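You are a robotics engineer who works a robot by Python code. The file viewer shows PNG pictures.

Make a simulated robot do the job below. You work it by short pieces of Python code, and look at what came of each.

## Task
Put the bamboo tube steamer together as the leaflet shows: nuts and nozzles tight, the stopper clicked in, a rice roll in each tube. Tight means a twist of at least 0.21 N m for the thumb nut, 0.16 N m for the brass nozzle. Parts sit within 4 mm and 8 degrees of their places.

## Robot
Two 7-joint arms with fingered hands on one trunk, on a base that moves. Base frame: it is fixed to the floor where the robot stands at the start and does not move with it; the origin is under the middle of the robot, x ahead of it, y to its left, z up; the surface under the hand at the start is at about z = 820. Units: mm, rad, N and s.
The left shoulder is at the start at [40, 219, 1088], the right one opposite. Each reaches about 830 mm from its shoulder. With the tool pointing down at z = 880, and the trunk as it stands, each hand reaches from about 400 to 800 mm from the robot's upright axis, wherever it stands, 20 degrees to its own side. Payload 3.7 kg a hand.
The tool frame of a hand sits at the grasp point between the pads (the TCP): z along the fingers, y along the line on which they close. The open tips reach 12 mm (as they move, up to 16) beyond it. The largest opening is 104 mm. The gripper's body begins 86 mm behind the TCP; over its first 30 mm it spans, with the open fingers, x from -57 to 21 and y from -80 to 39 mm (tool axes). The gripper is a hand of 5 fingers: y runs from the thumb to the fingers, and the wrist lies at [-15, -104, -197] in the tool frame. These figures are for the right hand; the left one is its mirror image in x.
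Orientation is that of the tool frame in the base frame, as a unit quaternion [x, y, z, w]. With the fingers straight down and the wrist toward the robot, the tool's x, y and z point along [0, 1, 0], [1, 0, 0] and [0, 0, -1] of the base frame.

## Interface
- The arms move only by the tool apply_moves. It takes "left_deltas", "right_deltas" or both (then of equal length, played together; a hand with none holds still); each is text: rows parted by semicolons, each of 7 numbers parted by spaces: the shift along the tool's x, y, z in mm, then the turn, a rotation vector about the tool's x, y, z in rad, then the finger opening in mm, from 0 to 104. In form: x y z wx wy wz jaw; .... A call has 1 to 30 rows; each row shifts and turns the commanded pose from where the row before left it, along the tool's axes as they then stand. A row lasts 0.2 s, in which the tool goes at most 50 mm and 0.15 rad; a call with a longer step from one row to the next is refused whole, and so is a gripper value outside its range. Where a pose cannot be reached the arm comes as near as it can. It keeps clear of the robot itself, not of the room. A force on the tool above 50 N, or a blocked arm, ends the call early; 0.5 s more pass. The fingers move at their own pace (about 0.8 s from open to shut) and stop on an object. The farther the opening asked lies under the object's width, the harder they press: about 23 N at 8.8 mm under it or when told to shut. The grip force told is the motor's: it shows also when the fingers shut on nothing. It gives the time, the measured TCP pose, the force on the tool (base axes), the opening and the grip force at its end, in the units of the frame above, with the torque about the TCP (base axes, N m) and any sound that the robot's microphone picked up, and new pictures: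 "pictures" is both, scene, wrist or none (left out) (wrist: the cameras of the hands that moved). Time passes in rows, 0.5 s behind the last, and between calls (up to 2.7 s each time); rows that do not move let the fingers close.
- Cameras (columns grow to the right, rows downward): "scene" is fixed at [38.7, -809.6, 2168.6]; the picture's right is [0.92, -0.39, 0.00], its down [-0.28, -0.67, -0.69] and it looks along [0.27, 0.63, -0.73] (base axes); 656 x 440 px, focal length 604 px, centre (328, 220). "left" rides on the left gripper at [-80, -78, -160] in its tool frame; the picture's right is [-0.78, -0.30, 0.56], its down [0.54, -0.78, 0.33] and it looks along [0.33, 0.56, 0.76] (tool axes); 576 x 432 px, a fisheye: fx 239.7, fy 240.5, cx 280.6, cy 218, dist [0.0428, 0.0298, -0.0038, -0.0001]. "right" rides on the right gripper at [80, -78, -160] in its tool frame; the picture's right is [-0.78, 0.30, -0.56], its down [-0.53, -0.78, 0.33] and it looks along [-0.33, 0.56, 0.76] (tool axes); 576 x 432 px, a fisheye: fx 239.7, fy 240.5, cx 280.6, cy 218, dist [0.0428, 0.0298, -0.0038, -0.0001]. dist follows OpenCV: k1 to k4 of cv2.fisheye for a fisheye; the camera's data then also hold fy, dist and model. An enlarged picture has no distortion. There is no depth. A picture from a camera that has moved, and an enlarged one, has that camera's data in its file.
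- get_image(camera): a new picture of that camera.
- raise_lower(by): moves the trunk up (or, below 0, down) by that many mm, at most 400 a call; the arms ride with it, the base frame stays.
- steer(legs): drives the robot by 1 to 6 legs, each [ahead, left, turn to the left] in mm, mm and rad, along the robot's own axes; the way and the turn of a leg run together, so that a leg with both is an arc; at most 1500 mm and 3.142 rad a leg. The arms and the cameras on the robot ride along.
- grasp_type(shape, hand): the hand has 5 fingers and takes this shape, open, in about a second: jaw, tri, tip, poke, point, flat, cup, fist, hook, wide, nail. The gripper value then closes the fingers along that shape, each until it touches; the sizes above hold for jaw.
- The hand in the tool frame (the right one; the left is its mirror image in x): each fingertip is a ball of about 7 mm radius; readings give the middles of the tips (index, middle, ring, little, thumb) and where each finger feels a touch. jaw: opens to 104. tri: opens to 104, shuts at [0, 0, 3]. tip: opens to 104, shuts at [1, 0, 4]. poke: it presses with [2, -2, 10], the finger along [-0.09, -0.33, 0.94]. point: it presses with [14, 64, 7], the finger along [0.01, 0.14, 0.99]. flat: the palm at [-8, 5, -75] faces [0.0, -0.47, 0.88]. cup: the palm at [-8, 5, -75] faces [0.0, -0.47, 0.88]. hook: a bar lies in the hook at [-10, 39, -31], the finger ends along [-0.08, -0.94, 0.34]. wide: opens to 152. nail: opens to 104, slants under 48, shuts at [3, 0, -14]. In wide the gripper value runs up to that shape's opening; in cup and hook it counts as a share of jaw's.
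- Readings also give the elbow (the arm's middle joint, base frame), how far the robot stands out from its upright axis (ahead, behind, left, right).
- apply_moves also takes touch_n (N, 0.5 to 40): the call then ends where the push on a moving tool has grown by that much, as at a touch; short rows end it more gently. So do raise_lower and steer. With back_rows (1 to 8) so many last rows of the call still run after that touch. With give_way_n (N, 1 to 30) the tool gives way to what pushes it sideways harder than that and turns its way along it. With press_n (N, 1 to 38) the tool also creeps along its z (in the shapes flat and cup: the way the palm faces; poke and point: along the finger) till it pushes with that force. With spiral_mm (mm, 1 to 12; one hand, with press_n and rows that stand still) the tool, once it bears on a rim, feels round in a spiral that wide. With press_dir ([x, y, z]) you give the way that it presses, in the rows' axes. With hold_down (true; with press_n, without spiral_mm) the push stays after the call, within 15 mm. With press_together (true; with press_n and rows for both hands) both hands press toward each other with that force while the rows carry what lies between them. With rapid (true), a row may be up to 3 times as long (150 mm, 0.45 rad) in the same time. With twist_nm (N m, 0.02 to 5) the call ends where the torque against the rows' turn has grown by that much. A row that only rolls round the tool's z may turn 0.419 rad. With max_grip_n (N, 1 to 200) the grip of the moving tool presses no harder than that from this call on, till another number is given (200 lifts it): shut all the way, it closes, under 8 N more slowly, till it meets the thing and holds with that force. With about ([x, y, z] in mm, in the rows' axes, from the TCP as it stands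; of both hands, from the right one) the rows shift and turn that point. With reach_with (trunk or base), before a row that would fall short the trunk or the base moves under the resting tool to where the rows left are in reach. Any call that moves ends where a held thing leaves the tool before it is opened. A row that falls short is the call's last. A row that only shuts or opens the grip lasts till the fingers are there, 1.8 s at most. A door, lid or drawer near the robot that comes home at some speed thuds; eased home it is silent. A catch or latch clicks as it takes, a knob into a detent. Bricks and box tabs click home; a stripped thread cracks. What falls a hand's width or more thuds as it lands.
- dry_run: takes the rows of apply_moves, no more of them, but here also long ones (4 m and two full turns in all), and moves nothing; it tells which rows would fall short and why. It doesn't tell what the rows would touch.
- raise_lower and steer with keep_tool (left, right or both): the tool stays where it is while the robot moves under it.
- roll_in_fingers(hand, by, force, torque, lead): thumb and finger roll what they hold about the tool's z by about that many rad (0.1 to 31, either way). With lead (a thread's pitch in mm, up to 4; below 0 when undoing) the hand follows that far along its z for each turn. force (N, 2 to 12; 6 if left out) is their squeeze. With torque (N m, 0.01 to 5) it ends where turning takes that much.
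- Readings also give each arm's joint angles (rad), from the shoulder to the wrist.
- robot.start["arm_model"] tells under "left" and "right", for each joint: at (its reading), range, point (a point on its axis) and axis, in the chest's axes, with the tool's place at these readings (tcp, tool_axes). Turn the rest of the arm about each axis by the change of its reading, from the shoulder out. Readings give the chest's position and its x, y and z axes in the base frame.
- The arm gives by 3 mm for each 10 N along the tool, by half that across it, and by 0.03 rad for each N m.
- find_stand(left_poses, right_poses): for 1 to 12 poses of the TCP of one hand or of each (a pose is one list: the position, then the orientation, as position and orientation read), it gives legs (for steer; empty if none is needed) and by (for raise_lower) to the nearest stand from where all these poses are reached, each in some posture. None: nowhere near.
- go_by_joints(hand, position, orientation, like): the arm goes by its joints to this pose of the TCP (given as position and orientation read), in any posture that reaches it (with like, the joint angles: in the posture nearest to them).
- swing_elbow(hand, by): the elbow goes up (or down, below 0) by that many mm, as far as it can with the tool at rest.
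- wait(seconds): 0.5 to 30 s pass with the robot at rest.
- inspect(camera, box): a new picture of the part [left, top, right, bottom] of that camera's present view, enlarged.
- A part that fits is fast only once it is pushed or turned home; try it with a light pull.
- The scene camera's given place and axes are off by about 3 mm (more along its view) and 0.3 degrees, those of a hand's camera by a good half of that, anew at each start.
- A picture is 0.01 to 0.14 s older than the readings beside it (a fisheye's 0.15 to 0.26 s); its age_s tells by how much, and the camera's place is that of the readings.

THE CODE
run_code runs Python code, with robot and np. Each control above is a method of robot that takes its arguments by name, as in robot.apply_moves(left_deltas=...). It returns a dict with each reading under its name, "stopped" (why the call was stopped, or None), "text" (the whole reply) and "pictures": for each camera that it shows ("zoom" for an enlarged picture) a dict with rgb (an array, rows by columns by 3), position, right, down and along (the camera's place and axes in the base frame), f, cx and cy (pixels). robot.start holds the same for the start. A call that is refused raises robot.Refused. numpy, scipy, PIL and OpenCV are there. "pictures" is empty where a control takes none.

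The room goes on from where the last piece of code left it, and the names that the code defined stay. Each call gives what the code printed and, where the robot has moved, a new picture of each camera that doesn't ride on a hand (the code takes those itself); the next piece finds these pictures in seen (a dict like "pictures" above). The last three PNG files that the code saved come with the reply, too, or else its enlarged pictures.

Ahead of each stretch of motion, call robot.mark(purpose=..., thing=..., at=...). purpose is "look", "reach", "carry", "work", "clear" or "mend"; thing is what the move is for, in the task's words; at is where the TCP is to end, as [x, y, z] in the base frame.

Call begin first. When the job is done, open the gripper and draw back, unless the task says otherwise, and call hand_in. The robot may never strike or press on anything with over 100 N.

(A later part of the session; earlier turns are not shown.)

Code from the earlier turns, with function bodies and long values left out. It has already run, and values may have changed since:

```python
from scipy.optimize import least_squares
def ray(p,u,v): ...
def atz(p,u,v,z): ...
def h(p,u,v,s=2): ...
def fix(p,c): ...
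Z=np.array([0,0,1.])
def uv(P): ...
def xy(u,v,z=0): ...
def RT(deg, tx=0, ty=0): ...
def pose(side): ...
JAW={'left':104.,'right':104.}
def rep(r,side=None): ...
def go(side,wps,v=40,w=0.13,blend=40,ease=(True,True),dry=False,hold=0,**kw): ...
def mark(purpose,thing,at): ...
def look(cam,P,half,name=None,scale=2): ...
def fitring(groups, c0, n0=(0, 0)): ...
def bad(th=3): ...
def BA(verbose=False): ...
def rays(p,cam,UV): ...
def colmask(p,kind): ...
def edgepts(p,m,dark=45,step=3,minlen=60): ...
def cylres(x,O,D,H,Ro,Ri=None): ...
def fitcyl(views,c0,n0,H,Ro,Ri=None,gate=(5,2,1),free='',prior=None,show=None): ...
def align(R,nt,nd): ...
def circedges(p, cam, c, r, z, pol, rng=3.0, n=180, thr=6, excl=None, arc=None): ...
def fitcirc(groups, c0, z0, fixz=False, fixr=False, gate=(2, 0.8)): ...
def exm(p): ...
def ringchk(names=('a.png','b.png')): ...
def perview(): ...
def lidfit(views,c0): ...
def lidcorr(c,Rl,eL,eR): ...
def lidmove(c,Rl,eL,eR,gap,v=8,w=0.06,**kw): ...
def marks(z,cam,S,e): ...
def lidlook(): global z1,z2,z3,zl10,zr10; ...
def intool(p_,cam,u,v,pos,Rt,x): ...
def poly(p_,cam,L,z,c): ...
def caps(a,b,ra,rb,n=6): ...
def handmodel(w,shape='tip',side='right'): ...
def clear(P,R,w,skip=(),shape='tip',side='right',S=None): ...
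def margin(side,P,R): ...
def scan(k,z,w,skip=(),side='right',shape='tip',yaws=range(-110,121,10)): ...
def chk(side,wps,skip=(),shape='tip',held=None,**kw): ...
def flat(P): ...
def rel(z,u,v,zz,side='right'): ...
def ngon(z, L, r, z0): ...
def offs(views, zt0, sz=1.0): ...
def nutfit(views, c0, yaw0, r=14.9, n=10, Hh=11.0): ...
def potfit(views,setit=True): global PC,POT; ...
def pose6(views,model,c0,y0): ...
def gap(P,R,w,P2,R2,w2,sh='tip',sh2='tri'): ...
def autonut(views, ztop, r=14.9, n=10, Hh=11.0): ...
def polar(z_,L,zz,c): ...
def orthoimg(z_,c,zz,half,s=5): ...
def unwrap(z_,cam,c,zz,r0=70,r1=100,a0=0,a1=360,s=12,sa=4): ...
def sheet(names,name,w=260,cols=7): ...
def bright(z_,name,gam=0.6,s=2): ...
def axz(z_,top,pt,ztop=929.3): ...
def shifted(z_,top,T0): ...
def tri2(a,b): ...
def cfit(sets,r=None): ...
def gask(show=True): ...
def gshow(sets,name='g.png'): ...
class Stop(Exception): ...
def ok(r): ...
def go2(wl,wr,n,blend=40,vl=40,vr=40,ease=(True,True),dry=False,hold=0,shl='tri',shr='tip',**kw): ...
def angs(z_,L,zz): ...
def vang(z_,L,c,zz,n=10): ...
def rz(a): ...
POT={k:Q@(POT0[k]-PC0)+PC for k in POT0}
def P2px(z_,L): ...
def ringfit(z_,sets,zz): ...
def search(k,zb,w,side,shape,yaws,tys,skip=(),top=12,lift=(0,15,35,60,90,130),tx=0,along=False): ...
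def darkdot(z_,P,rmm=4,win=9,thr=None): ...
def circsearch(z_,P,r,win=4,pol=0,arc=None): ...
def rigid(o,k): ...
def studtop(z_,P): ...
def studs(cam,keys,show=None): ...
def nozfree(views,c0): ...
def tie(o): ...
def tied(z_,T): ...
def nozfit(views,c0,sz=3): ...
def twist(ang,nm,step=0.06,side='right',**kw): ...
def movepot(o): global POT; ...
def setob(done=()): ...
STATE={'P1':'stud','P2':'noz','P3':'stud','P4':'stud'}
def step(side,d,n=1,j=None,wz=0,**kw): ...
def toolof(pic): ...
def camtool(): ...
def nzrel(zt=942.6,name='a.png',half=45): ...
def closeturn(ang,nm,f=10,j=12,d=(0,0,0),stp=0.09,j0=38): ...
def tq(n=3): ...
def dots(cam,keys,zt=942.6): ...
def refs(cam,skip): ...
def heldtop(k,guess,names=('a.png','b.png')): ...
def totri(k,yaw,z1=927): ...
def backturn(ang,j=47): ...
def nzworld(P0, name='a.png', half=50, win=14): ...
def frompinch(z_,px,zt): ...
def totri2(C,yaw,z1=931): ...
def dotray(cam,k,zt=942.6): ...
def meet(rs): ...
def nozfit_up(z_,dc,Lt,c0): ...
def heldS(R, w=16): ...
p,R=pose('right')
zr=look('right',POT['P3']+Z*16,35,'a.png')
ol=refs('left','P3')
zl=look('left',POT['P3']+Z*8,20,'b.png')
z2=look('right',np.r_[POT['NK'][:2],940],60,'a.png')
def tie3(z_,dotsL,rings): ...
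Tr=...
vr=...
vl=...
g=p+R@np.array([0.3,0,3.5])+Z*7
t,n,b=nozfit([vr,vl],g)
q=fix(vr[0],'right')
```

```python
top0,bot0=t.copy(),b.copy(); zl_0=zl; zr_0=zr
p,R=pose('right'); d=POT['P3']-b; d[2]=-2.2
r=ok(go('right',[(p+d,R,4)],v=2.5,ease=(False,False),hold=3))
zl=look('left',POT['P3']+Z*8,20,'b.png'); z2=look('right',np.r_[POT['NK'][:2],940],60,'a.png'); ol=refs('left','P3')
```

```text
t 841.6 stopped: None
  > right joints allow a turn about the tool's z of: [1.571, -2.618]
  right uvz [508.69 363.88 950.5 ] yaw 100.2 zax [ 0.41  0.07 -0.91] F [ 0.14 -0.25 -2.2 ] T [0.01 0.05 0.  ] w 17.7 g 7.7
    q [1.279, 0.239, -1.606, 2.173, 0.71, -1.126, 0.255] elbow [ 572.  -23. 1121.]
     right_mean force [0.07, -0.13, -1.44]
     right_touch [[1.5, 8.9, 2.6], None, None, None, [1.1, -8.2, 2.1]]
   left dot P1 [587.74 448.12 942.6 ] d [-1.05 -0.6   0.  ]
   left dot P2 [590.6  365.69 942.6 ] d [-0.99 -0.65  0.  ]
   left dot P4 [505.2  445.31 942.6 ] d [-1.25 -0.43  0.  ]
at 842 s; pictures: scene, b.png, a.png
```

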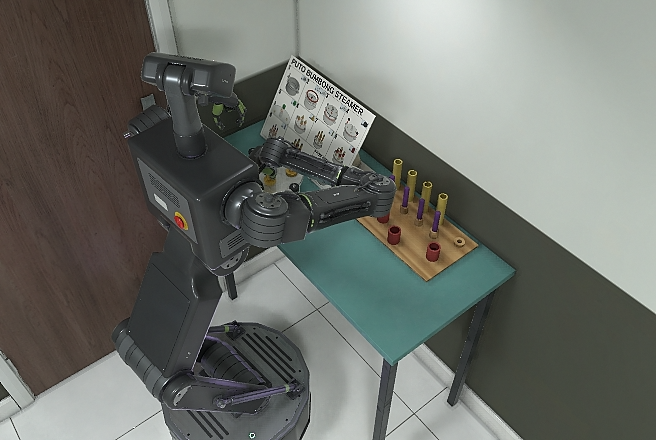

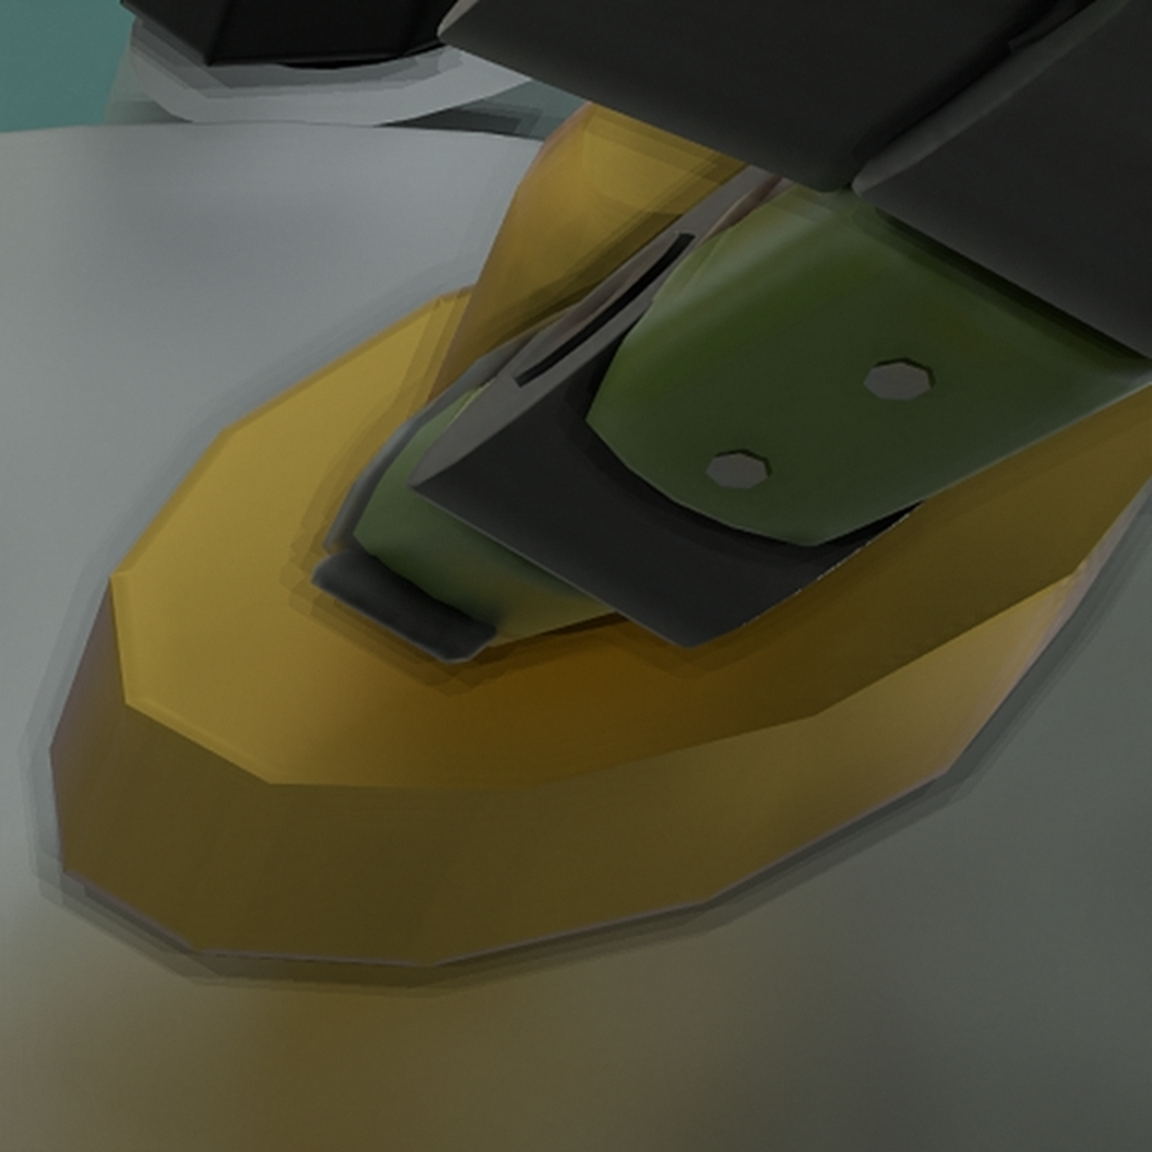

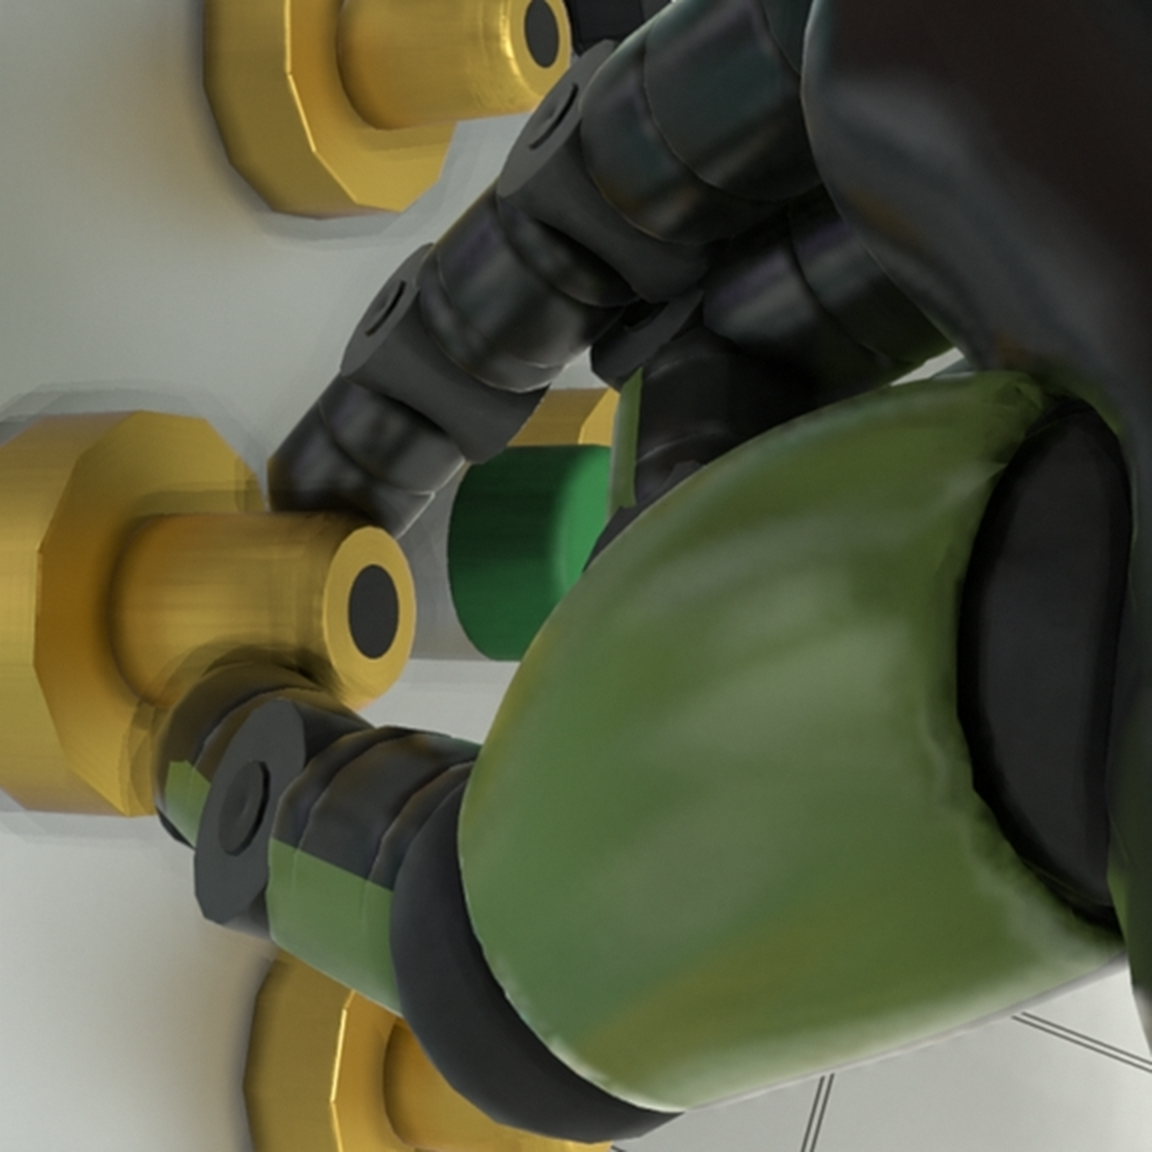

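```python
p,R=pose('right')
r=go('right',[(p-Z*11.5,R,4)],v=1.5,ease=(False,False),touch_n=2.8,hold=1)
```

```text
t 843.6 stopped: stopped in row 8 (right hand): the force on the tool changed by as much as was asked; the commanded pose now lies on the row's line, as far along as the tool got
  > right joints allow a turn about the tool's z of: [1.571, -2.618]
  > stopped in row 8 (right hand): the force on the tool changed by as much as was asked; the commanded pose now lies on the row's line, as far along as the tool got
  right uvz [508.9  365.38 942.8 ] yaw 100.2 zax [ 0.41  0.07 -0.91] F [-0.15 -2.03  0.6 ] T [-0.05 -0.01  0.01] w 18.4 g 8.4
    q [1.262, 0.239, -1.62, 2.164, 0.686, -1.117, 0.253] elbow [ 572.  -23. 1115.]
     right_touch [[2.5, 8.8, 2.4], None, None, None, [1.3, -8.7, 2.0]]
at 844 s; pictures: scene
```

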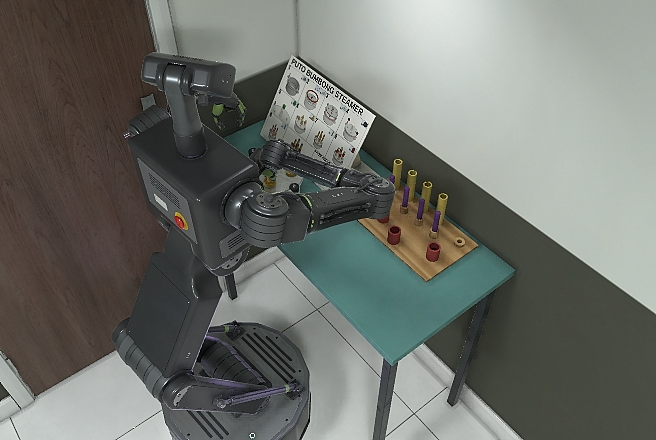

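```python
zl=look('left',POT['P3']+Z*4,21,'b.png'); z2=look('right',np.r_[POT['NK'][:2],930],65,'a.png'); ol=refs('left','P3')
```

```text
left dot P1 [587.83 447.99 942.6 ] d [-0.96 -0.73  0.  ]
   left dot P2 [590.68 365.57 942.6 ] d [-0.9  -0.77  0.  ]
   left dot P4 [505.3  445.19 942.6 ] d [-1.15 -0.54  0.  ]
at 844 s; pictures: b.png, a.png
```

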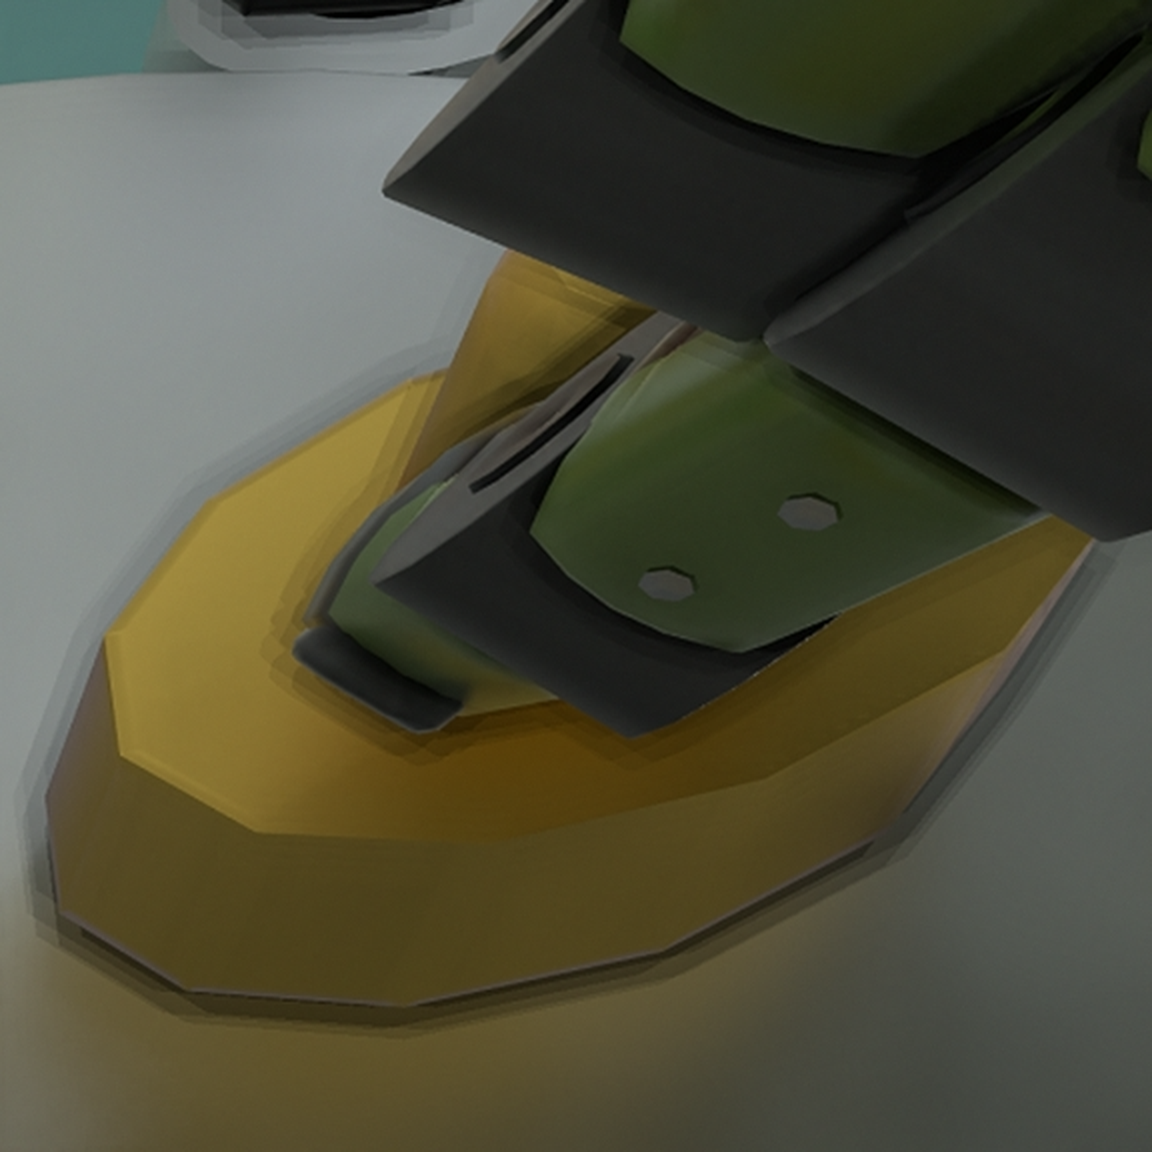

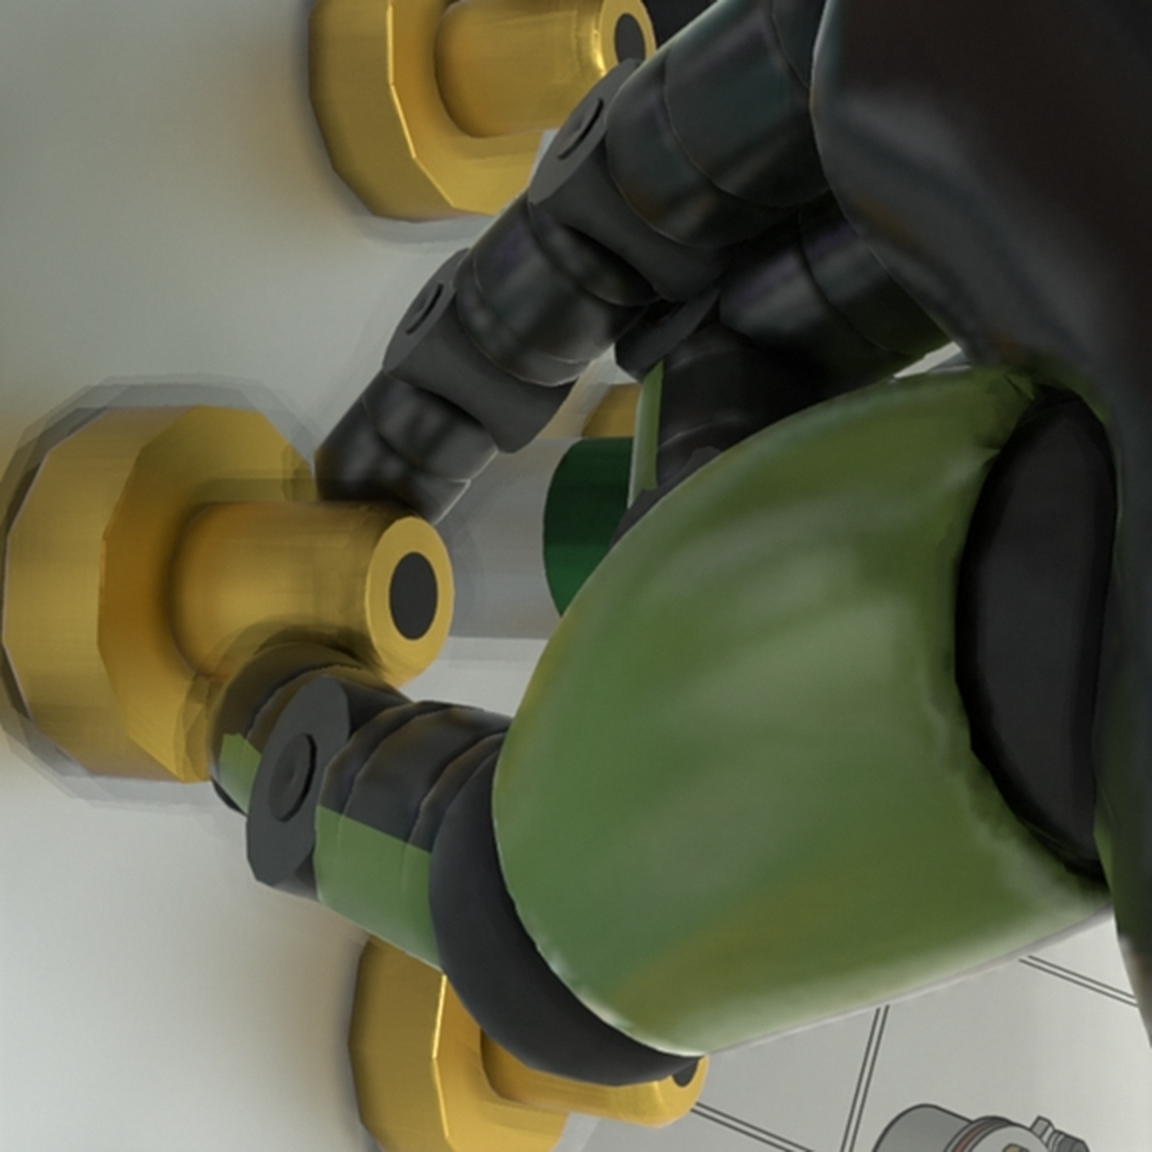

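```python
vl=(tied(zl,tie(ol)),None,[(410,378),(210,500),(105,637),(120,753),(256,831),(497,842),(772,777),(1004,650)],[(47,801),(59,912),(185,989),(407,1005),(665,950),(893,826)])
t,n,b=nozfit([vl],POT['P3']+Z*29); print(uv(t-POT['P3']))
assert abs(t[2]-947.6)<1.5
p,R=pose('right'); mid=p+R@np.array([1.2,-0.5,3.5]); Ru=RT(112)
mark('work','brass nozzle',mid)
r=ok(step('right',[0,0,0],1,j=26,max_grip_n=8))
r=ok(go('right',[(mid-Ru@np.array([0.0,0,3.5])-Z*0.5,Ru,26)],w=0.09,hold=3))
zr,t=nzrel(zt=947.5)
```

```text
nozzle top [509.26 363.31 947.56] n [-0.01  0.01  1.  ] bottom [509.42 363.09 912.86] rms 0.24
[-0.3  -0.02 28.96]
t 844.7 stopped: None
  > right joints allow a turn about the tool's z of: [1.571, -2.618]
  right uvz [509.01 365.76 942.8 ] yaw 100.2 zax [ 0.41  0.07 -0.91] F [0.52 0.38 0.4 ] T [ 0.01 -0.01 -0.03] w 27.1 g 0.0
    q [1.262, 0.239, -1.62, 2.164, 0.686, -1.115, 0.253] elbow [ 572.  -23. 1115.]
     right_mean force [0.22, -0.75, 0.03]
t 846.8 stopped: None
  > right joints allow a turn about the tool's z of: [2.967, -2.443]
  right uvz [509.48 363.35 943.6 ] yaw 112.0 zax [-0. -0. -1.] F [0.61 0.35 0.  ] T [-0.03 -0.02  0.06] w 24.4 g 0.1
    q [1.316, 0.241, -1.532, 1.836, 1.511, -0.991, -0.312] elbow [ 577.  -24. 1133.]
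     right_mean force [0.03, 0.07, -0.32]
   nozzle axis world [509.67 364.03 947.21] tool [0.27 0.48 3.5 ] camTCP [510.1  363.69 943.02]
at 847 s; pictures: scene, a.png
```

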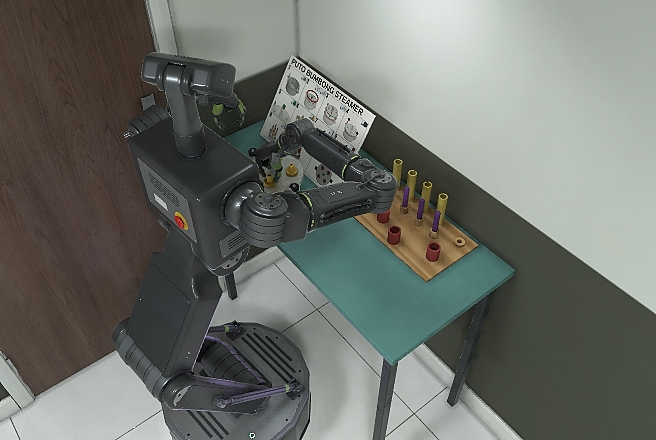

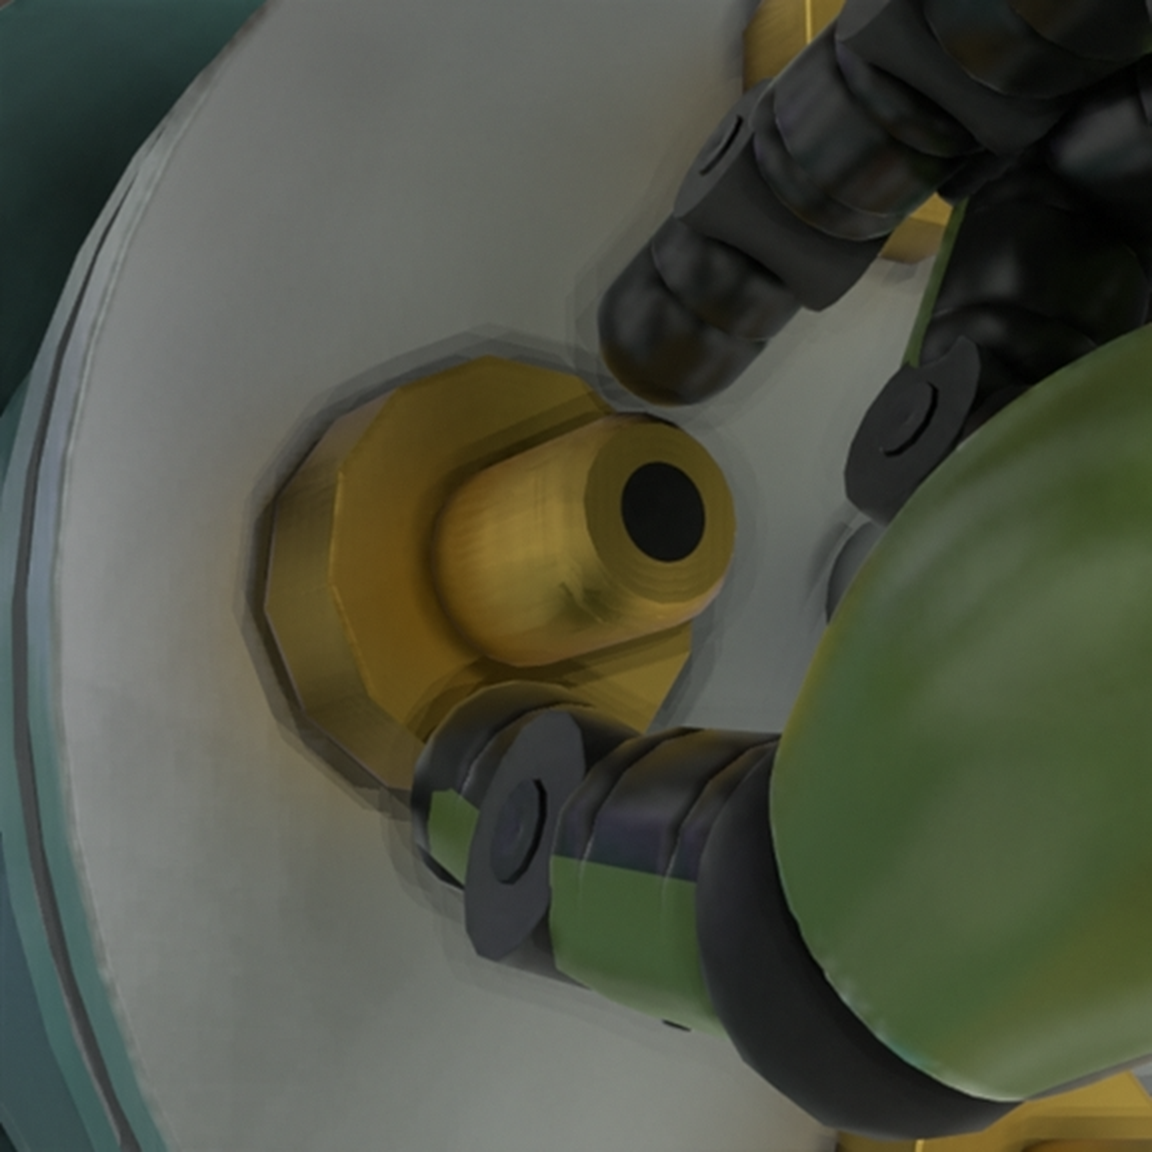

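```python
import inspect as _i
r=robot.roll_in_fingers(hand='right',by=15,force=9,lead=1.7); JAW['right']=22; rep(r,'right')
STATE['P3']='noz'; setob()
```

```text
t 889.0 stopped: it turns too hard, or the strokes slip, at about 0.15 N m
  > fingers rolled: 14.486
  > strokes: 20
  > stopped: it turns too hard, or the strokes slip, at about 0.15 N m
  right uvz [508.95 364.43 938.6 ] yaw 111.9 zax [ 0.  0. -1.] F [-0.67 -0.54  0.4 ] T [0.03 0.01 0.04] w 22.6 g 0.1
    q [1.307, 0.241, -1.538, 1.833, 1.504, -0.986, -0.318] elbow [ 574.  -23. 1131.]
     right_mean force [0.33, 0.01, 0.23]
at 889 s; pictures: scene
```

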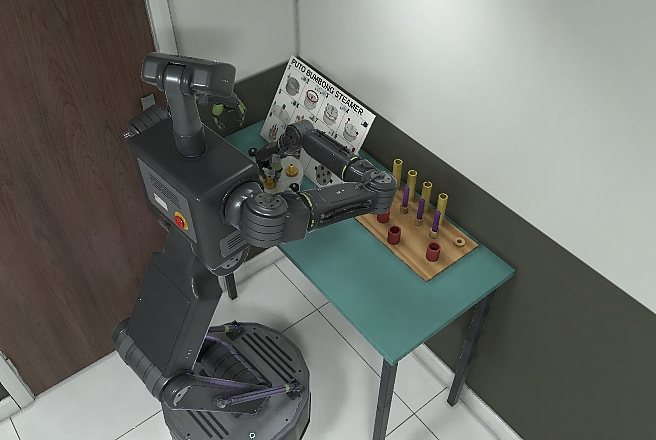

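```python
z_,t=nzrel(942.6,'a.png',60)
l_=look('left',np.r_[POT['NK'][:2],930],110,'b.png')
for k in ('P1','P2','P4'):
    a=dotray('left',k); 
    if a is not None: print(k,uv(a[0]+a[1]*(942.6-a[0][2])/a[1][2]).round(1),uv(POT[k]).round(1))
```

```text
nozzle axis world [508.93 363.09 942.7 ] tool [0.88 0.54 3.5 ] camTCP [509.94 362.93 938.81]
P1 [587.8 448.6 942.6] [588.8 448.7 918.6]
P2 [590.8 366.2 942.6] [591.6 366.3 918.6]
P4 [505.4 445.7 942.6] [506.5 445.7 918.6]
at 889 s; pictures: a.png, b.png
```

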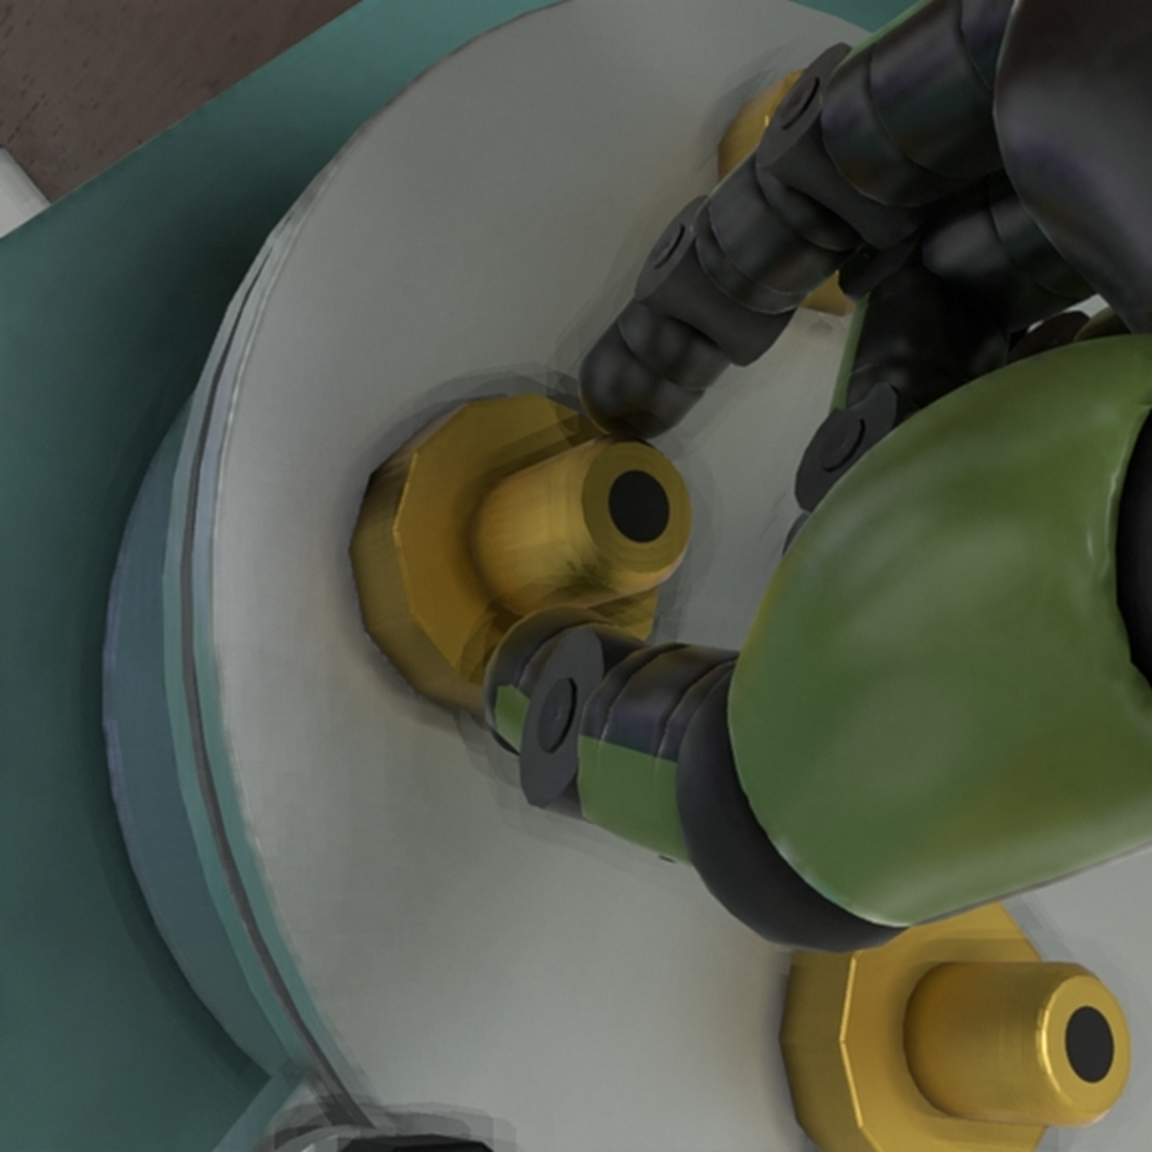

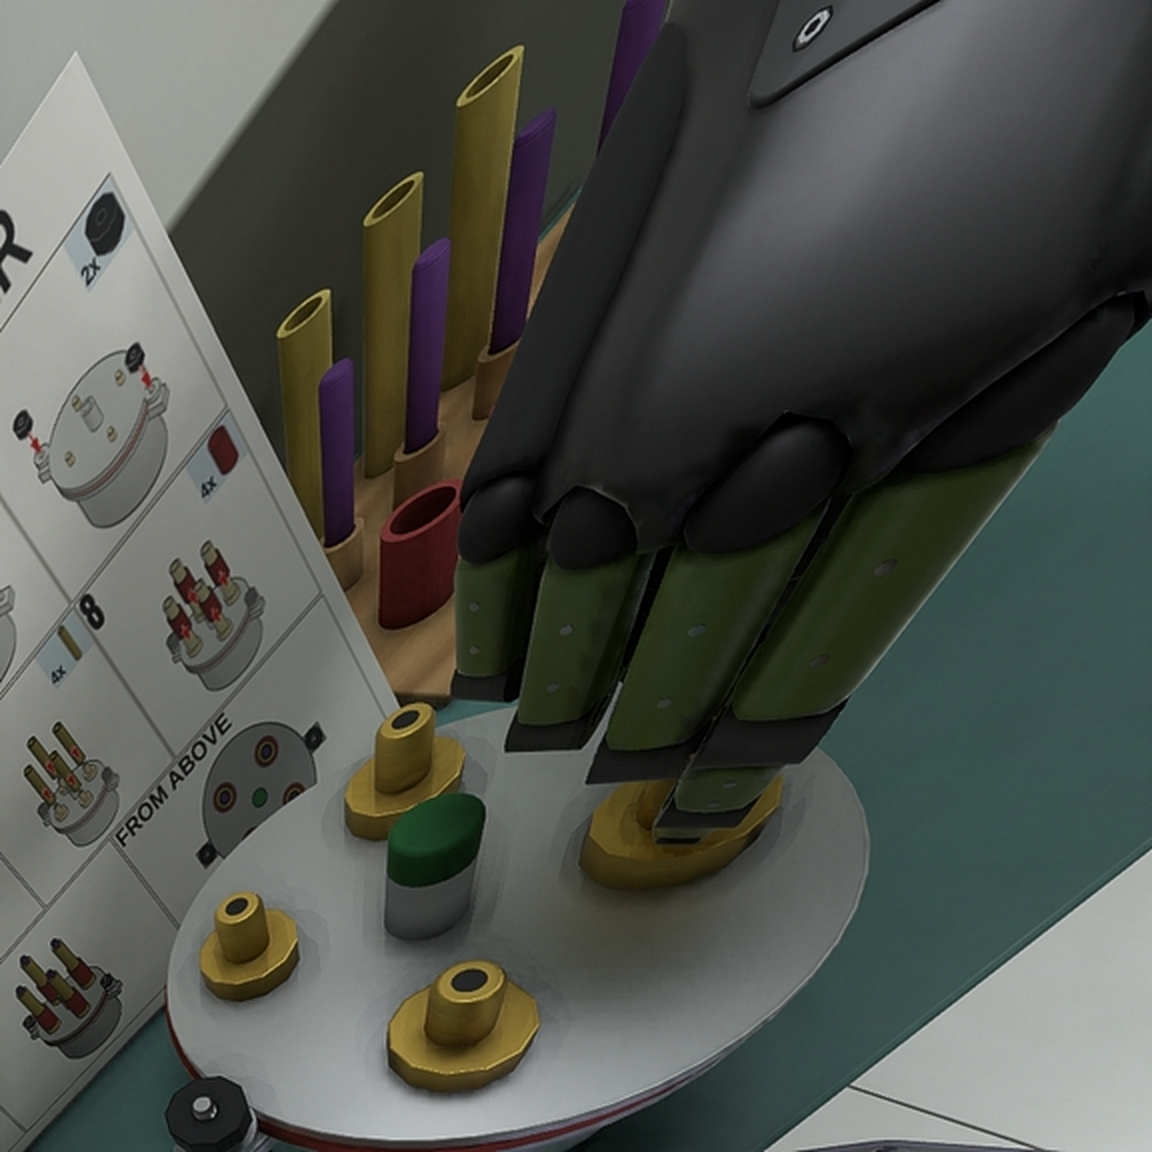

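```python
C=xy(509.2,363.2,0)
totri2(C,155)
```

```text
gap 152.01954646630523 173.0118837718709
t 891.1 stopped: None
  > right joints allow a turn about the tool's z of: [3.665, -1.745]
  right uvz [510.13 361.93 961.3 ] yaw 155.1 zax [-0.01 -0.   -1.  ] F [0.17 0.99 0.6 ] T [-0.02  0.01 -0.04] w 42.9 g 0.0
    q [1.325, 0.047, -1.443, 1.491, 1.918, -1.415, -1.204] elbow [ 577.   37. 1143.]
t 892.0 stopped: None
  right uvz [509.8 361.5 961.3] yaw 154.9 zax [-0.  0. -1.] F [-0.03  0.63  0.7 ] T [ 0.02  0.   -0.01] w 92.1 g 0.1
    q [1.325, 0.049, -1.443, 1.494, 1.916, -1.414, -1.199] elbow [ 577.   37. 1143.]
t 894.2 stopped: None
  > right joints allow a turn about the tool's z of: [3.665, -1.571]
  right uvz [507.21 363.77 930.2 ] yaw 154.9 zax [ 0.01 -0.   -1.  ] F [-0.16 -0.58  0.4 ] T [0.01 0.02 0.01] w 46.7 g 0.1
    q [1.29, 0.045, -1.494, 1.48, 1.88, -1.367, -1.232] elbow [ 572.   37. 1124.]
     right_mean force [0.05, -0.28, -0.01]
at 894 s; pictures: scene
```

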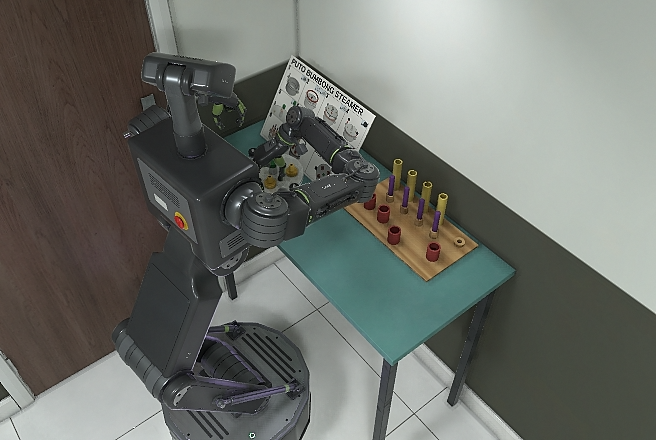

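```python
z_,t=nzrel(942.6,'a.png',60)
```

```text
nozzle axis world [509.45 362.9  943.07] tool [-0.47 -0.83  3.51] camTCP [508.47 362.83 931.14]
at 894 s; pictures: a.png
```

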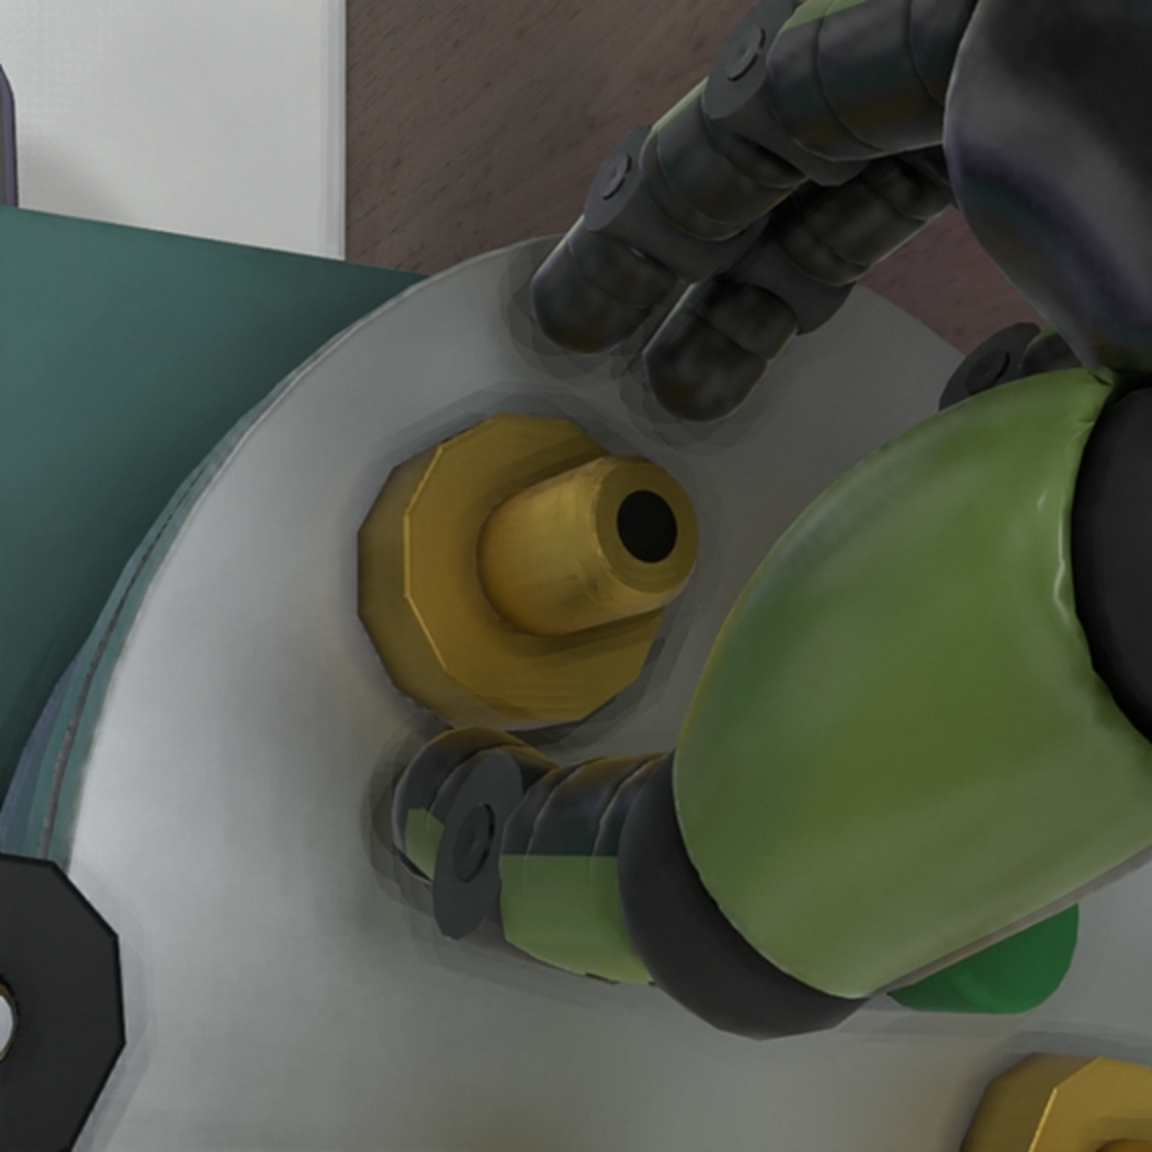

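```python
rw=['-0.5 -0.9 4 0 0 0 47','-0.25 -0.4 4 0 0 0 47','0 0 1.7 0 0 0 47','0 0 0 0 0 0 47','0 0 0 0 0 0 47']
r=robot.apply_moves(right_deltas=';'.join(rw),touch_n=4); rep(r,'right')
z_,t=nzrel(942.6,'a.png',60)
```

```text
t 895.4 stopped: None
  > right joints allow a turn about the tool's z of: [3.665, -1.571]
  right uvz [508.75 364.07 921.2 ] yaw 154.9 zax [ 0.01 -0.   -1.  ] F [ 0.18 -0.47  0.7 ] T [0.01 0.03 0.04] w 46.7 g 0.0
    q [1.272, 0.044, -1.501, 1.466, 1.869, -1.361, -1.25] elbow [ 573.   41. 1118.]
     right_mean force [0.23, 0.17, 0.35]
   nozzle axis world [509.11 363.34 942.73] tool [0.   0.64 3.5 ] camTCP [509.66 363.08 921.46]
at 895 s; pictures: scene, a.png
```

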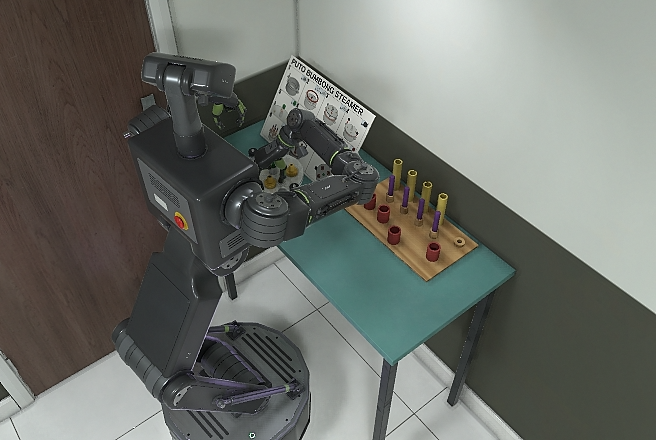

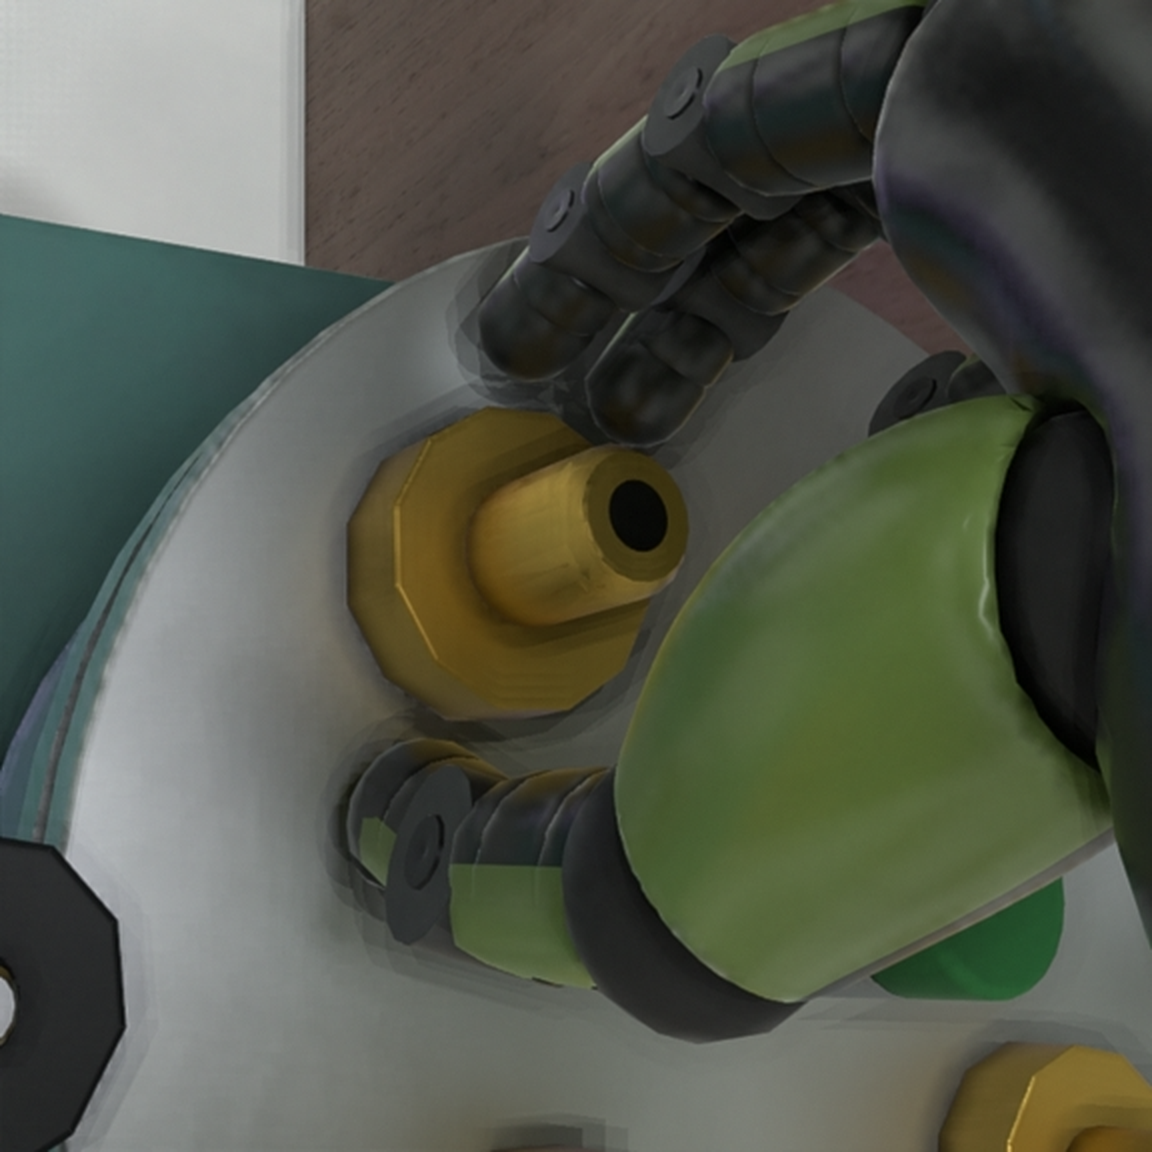

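```python
mark('work','brass nozzle',pose('right')[0])
r=closeturn(1.1,0.24,f=10.5,d=(-0.2,0.1,0.4),stp=0.07)
```

```text
t 901.6 stopped: stopped in row 16 (right hand): the torque grew by the amount asked; the commanded pose is now the measured one
  > right joints allow a turn about the tool's z of: [2.793, -2.443]
  > stopped in row 16 (right hand): the torque grew by the amount asked; the commanded pose is now the measured one
  right uvz [511.83 365.09 919.7 ] yaw 106.8 zax [ 0.01  0.   -1.  ] F [ 2.98 -0.1   0.2 ] T [-0.03  0.01  0.17] w 26.8 g 10.2
    q [1.288, 0.251, -1.58, 1.85, 1.395, -0.929, -0.194] elbow [ 573.  -26. 1126.]
     right_touch [[6.7, 17.1, 4.0], [-7.5, 14.9, 3.0], None, None, [0.5, -17.3, 3.4]]
    tips [[8.9, 22.0, 3.8], [-9.0, 20.8, 2.5], [-25.2, -3.5, -64.6], [-37.3, -4.7, -71.4], [-2.0, -21.5, 2.3]] None
at 902 s; pictures: scene
```

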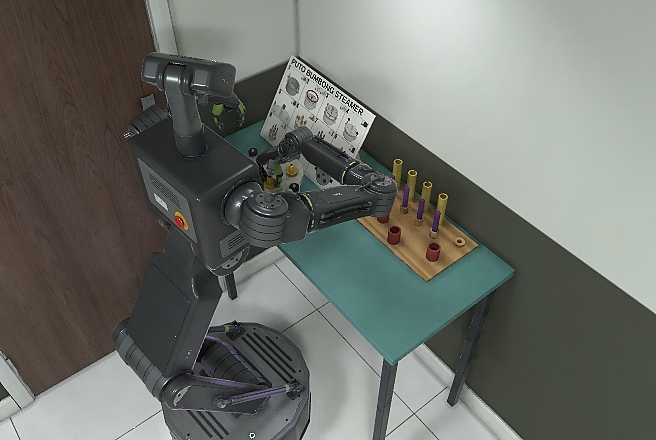

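```python
p,R=pose('right'); mark('clear','brass nozzle',np.r_[p[:2],985])
d=R.T@(xy(509.6,363.4,921)-p); print(d)
rw=['%.2f %.2f -0.5 0 0 0 46'%(d[0]*0.6,d[1]*0.6),'0 0 -4 0 0 0 46','0 0 -12 0 0 0 46','0 0 -22 0 0 0 46','0 0 -18 0 0 0 46','0 0 -8 0 0 0 46','0 0 0 0 0 0 46']
r=robot.apply_moves(right_deltas=';'.join(rw)); JAW['right']=46; rep(r,'right')
```

```text
[ 2.61 -0.97 -1.32]
t 903.4 stopped: None
  > right joints allow a turn about the tool's z of: [2.793, -2.443]
  right uvz [508.21 362.87 985.5 ] yaw 106.3 zax [ 0.  0. -1.] F [ 0.4  -0.42  0.  ] T [ 0.01  0.02 -0.02] w 46.5 g 0.0
    q [1.389, 0.251, -1.482, 1.904, 1.492, -1.023, -0.131] elbow [ 580.  -28. 1156.]
at 903 s; pictures: scene
```

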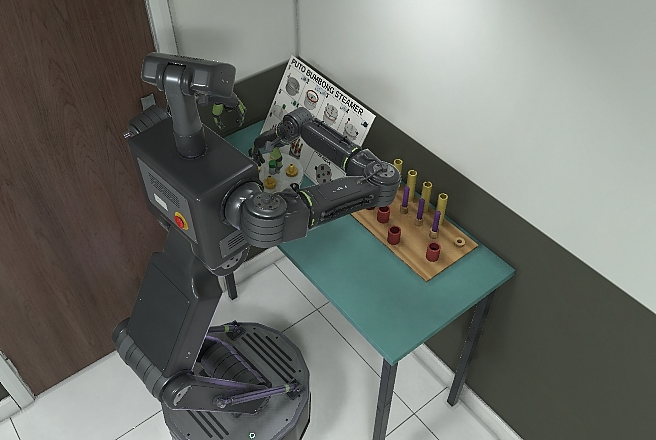

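```python
r_=look('right',np.r_[POT['NK'][:2],930],120,'a.png'); l_=look('left',np.r_[POT['NK'][:2],930],110,'b.png')
NZ={}
for k in('P1','P2','P3','P4'):
    try:
        a=dotray('left',k); b=dotray('right',k)
    except Exception as e:
        print(k,e); continue
    for n_,q in(('L',a),('R',b)):
        if q is not None: print(k,n_,uv(q[0]+q[1]*(942.6-q[0][2])/q[1][2]).round(1))
    if a is not None and b is not None:
        P,e=meet([a,b]); NZ[k]=P; print(k,'meet',uv(P).round(1),round(e,2))
```

```text
P1 L [587.8 448.1 942.6]
P2 L [590.7 365.7 942.6]
P3 L [508.2 362.9 942.6]
P3 R [508.7 362.  942.6]
P3 meet [508.7 362.2 942. ] 0.19
P4 L [505.3 445.3 942.6]
at 903 s; pictures: a.png, b.png
```

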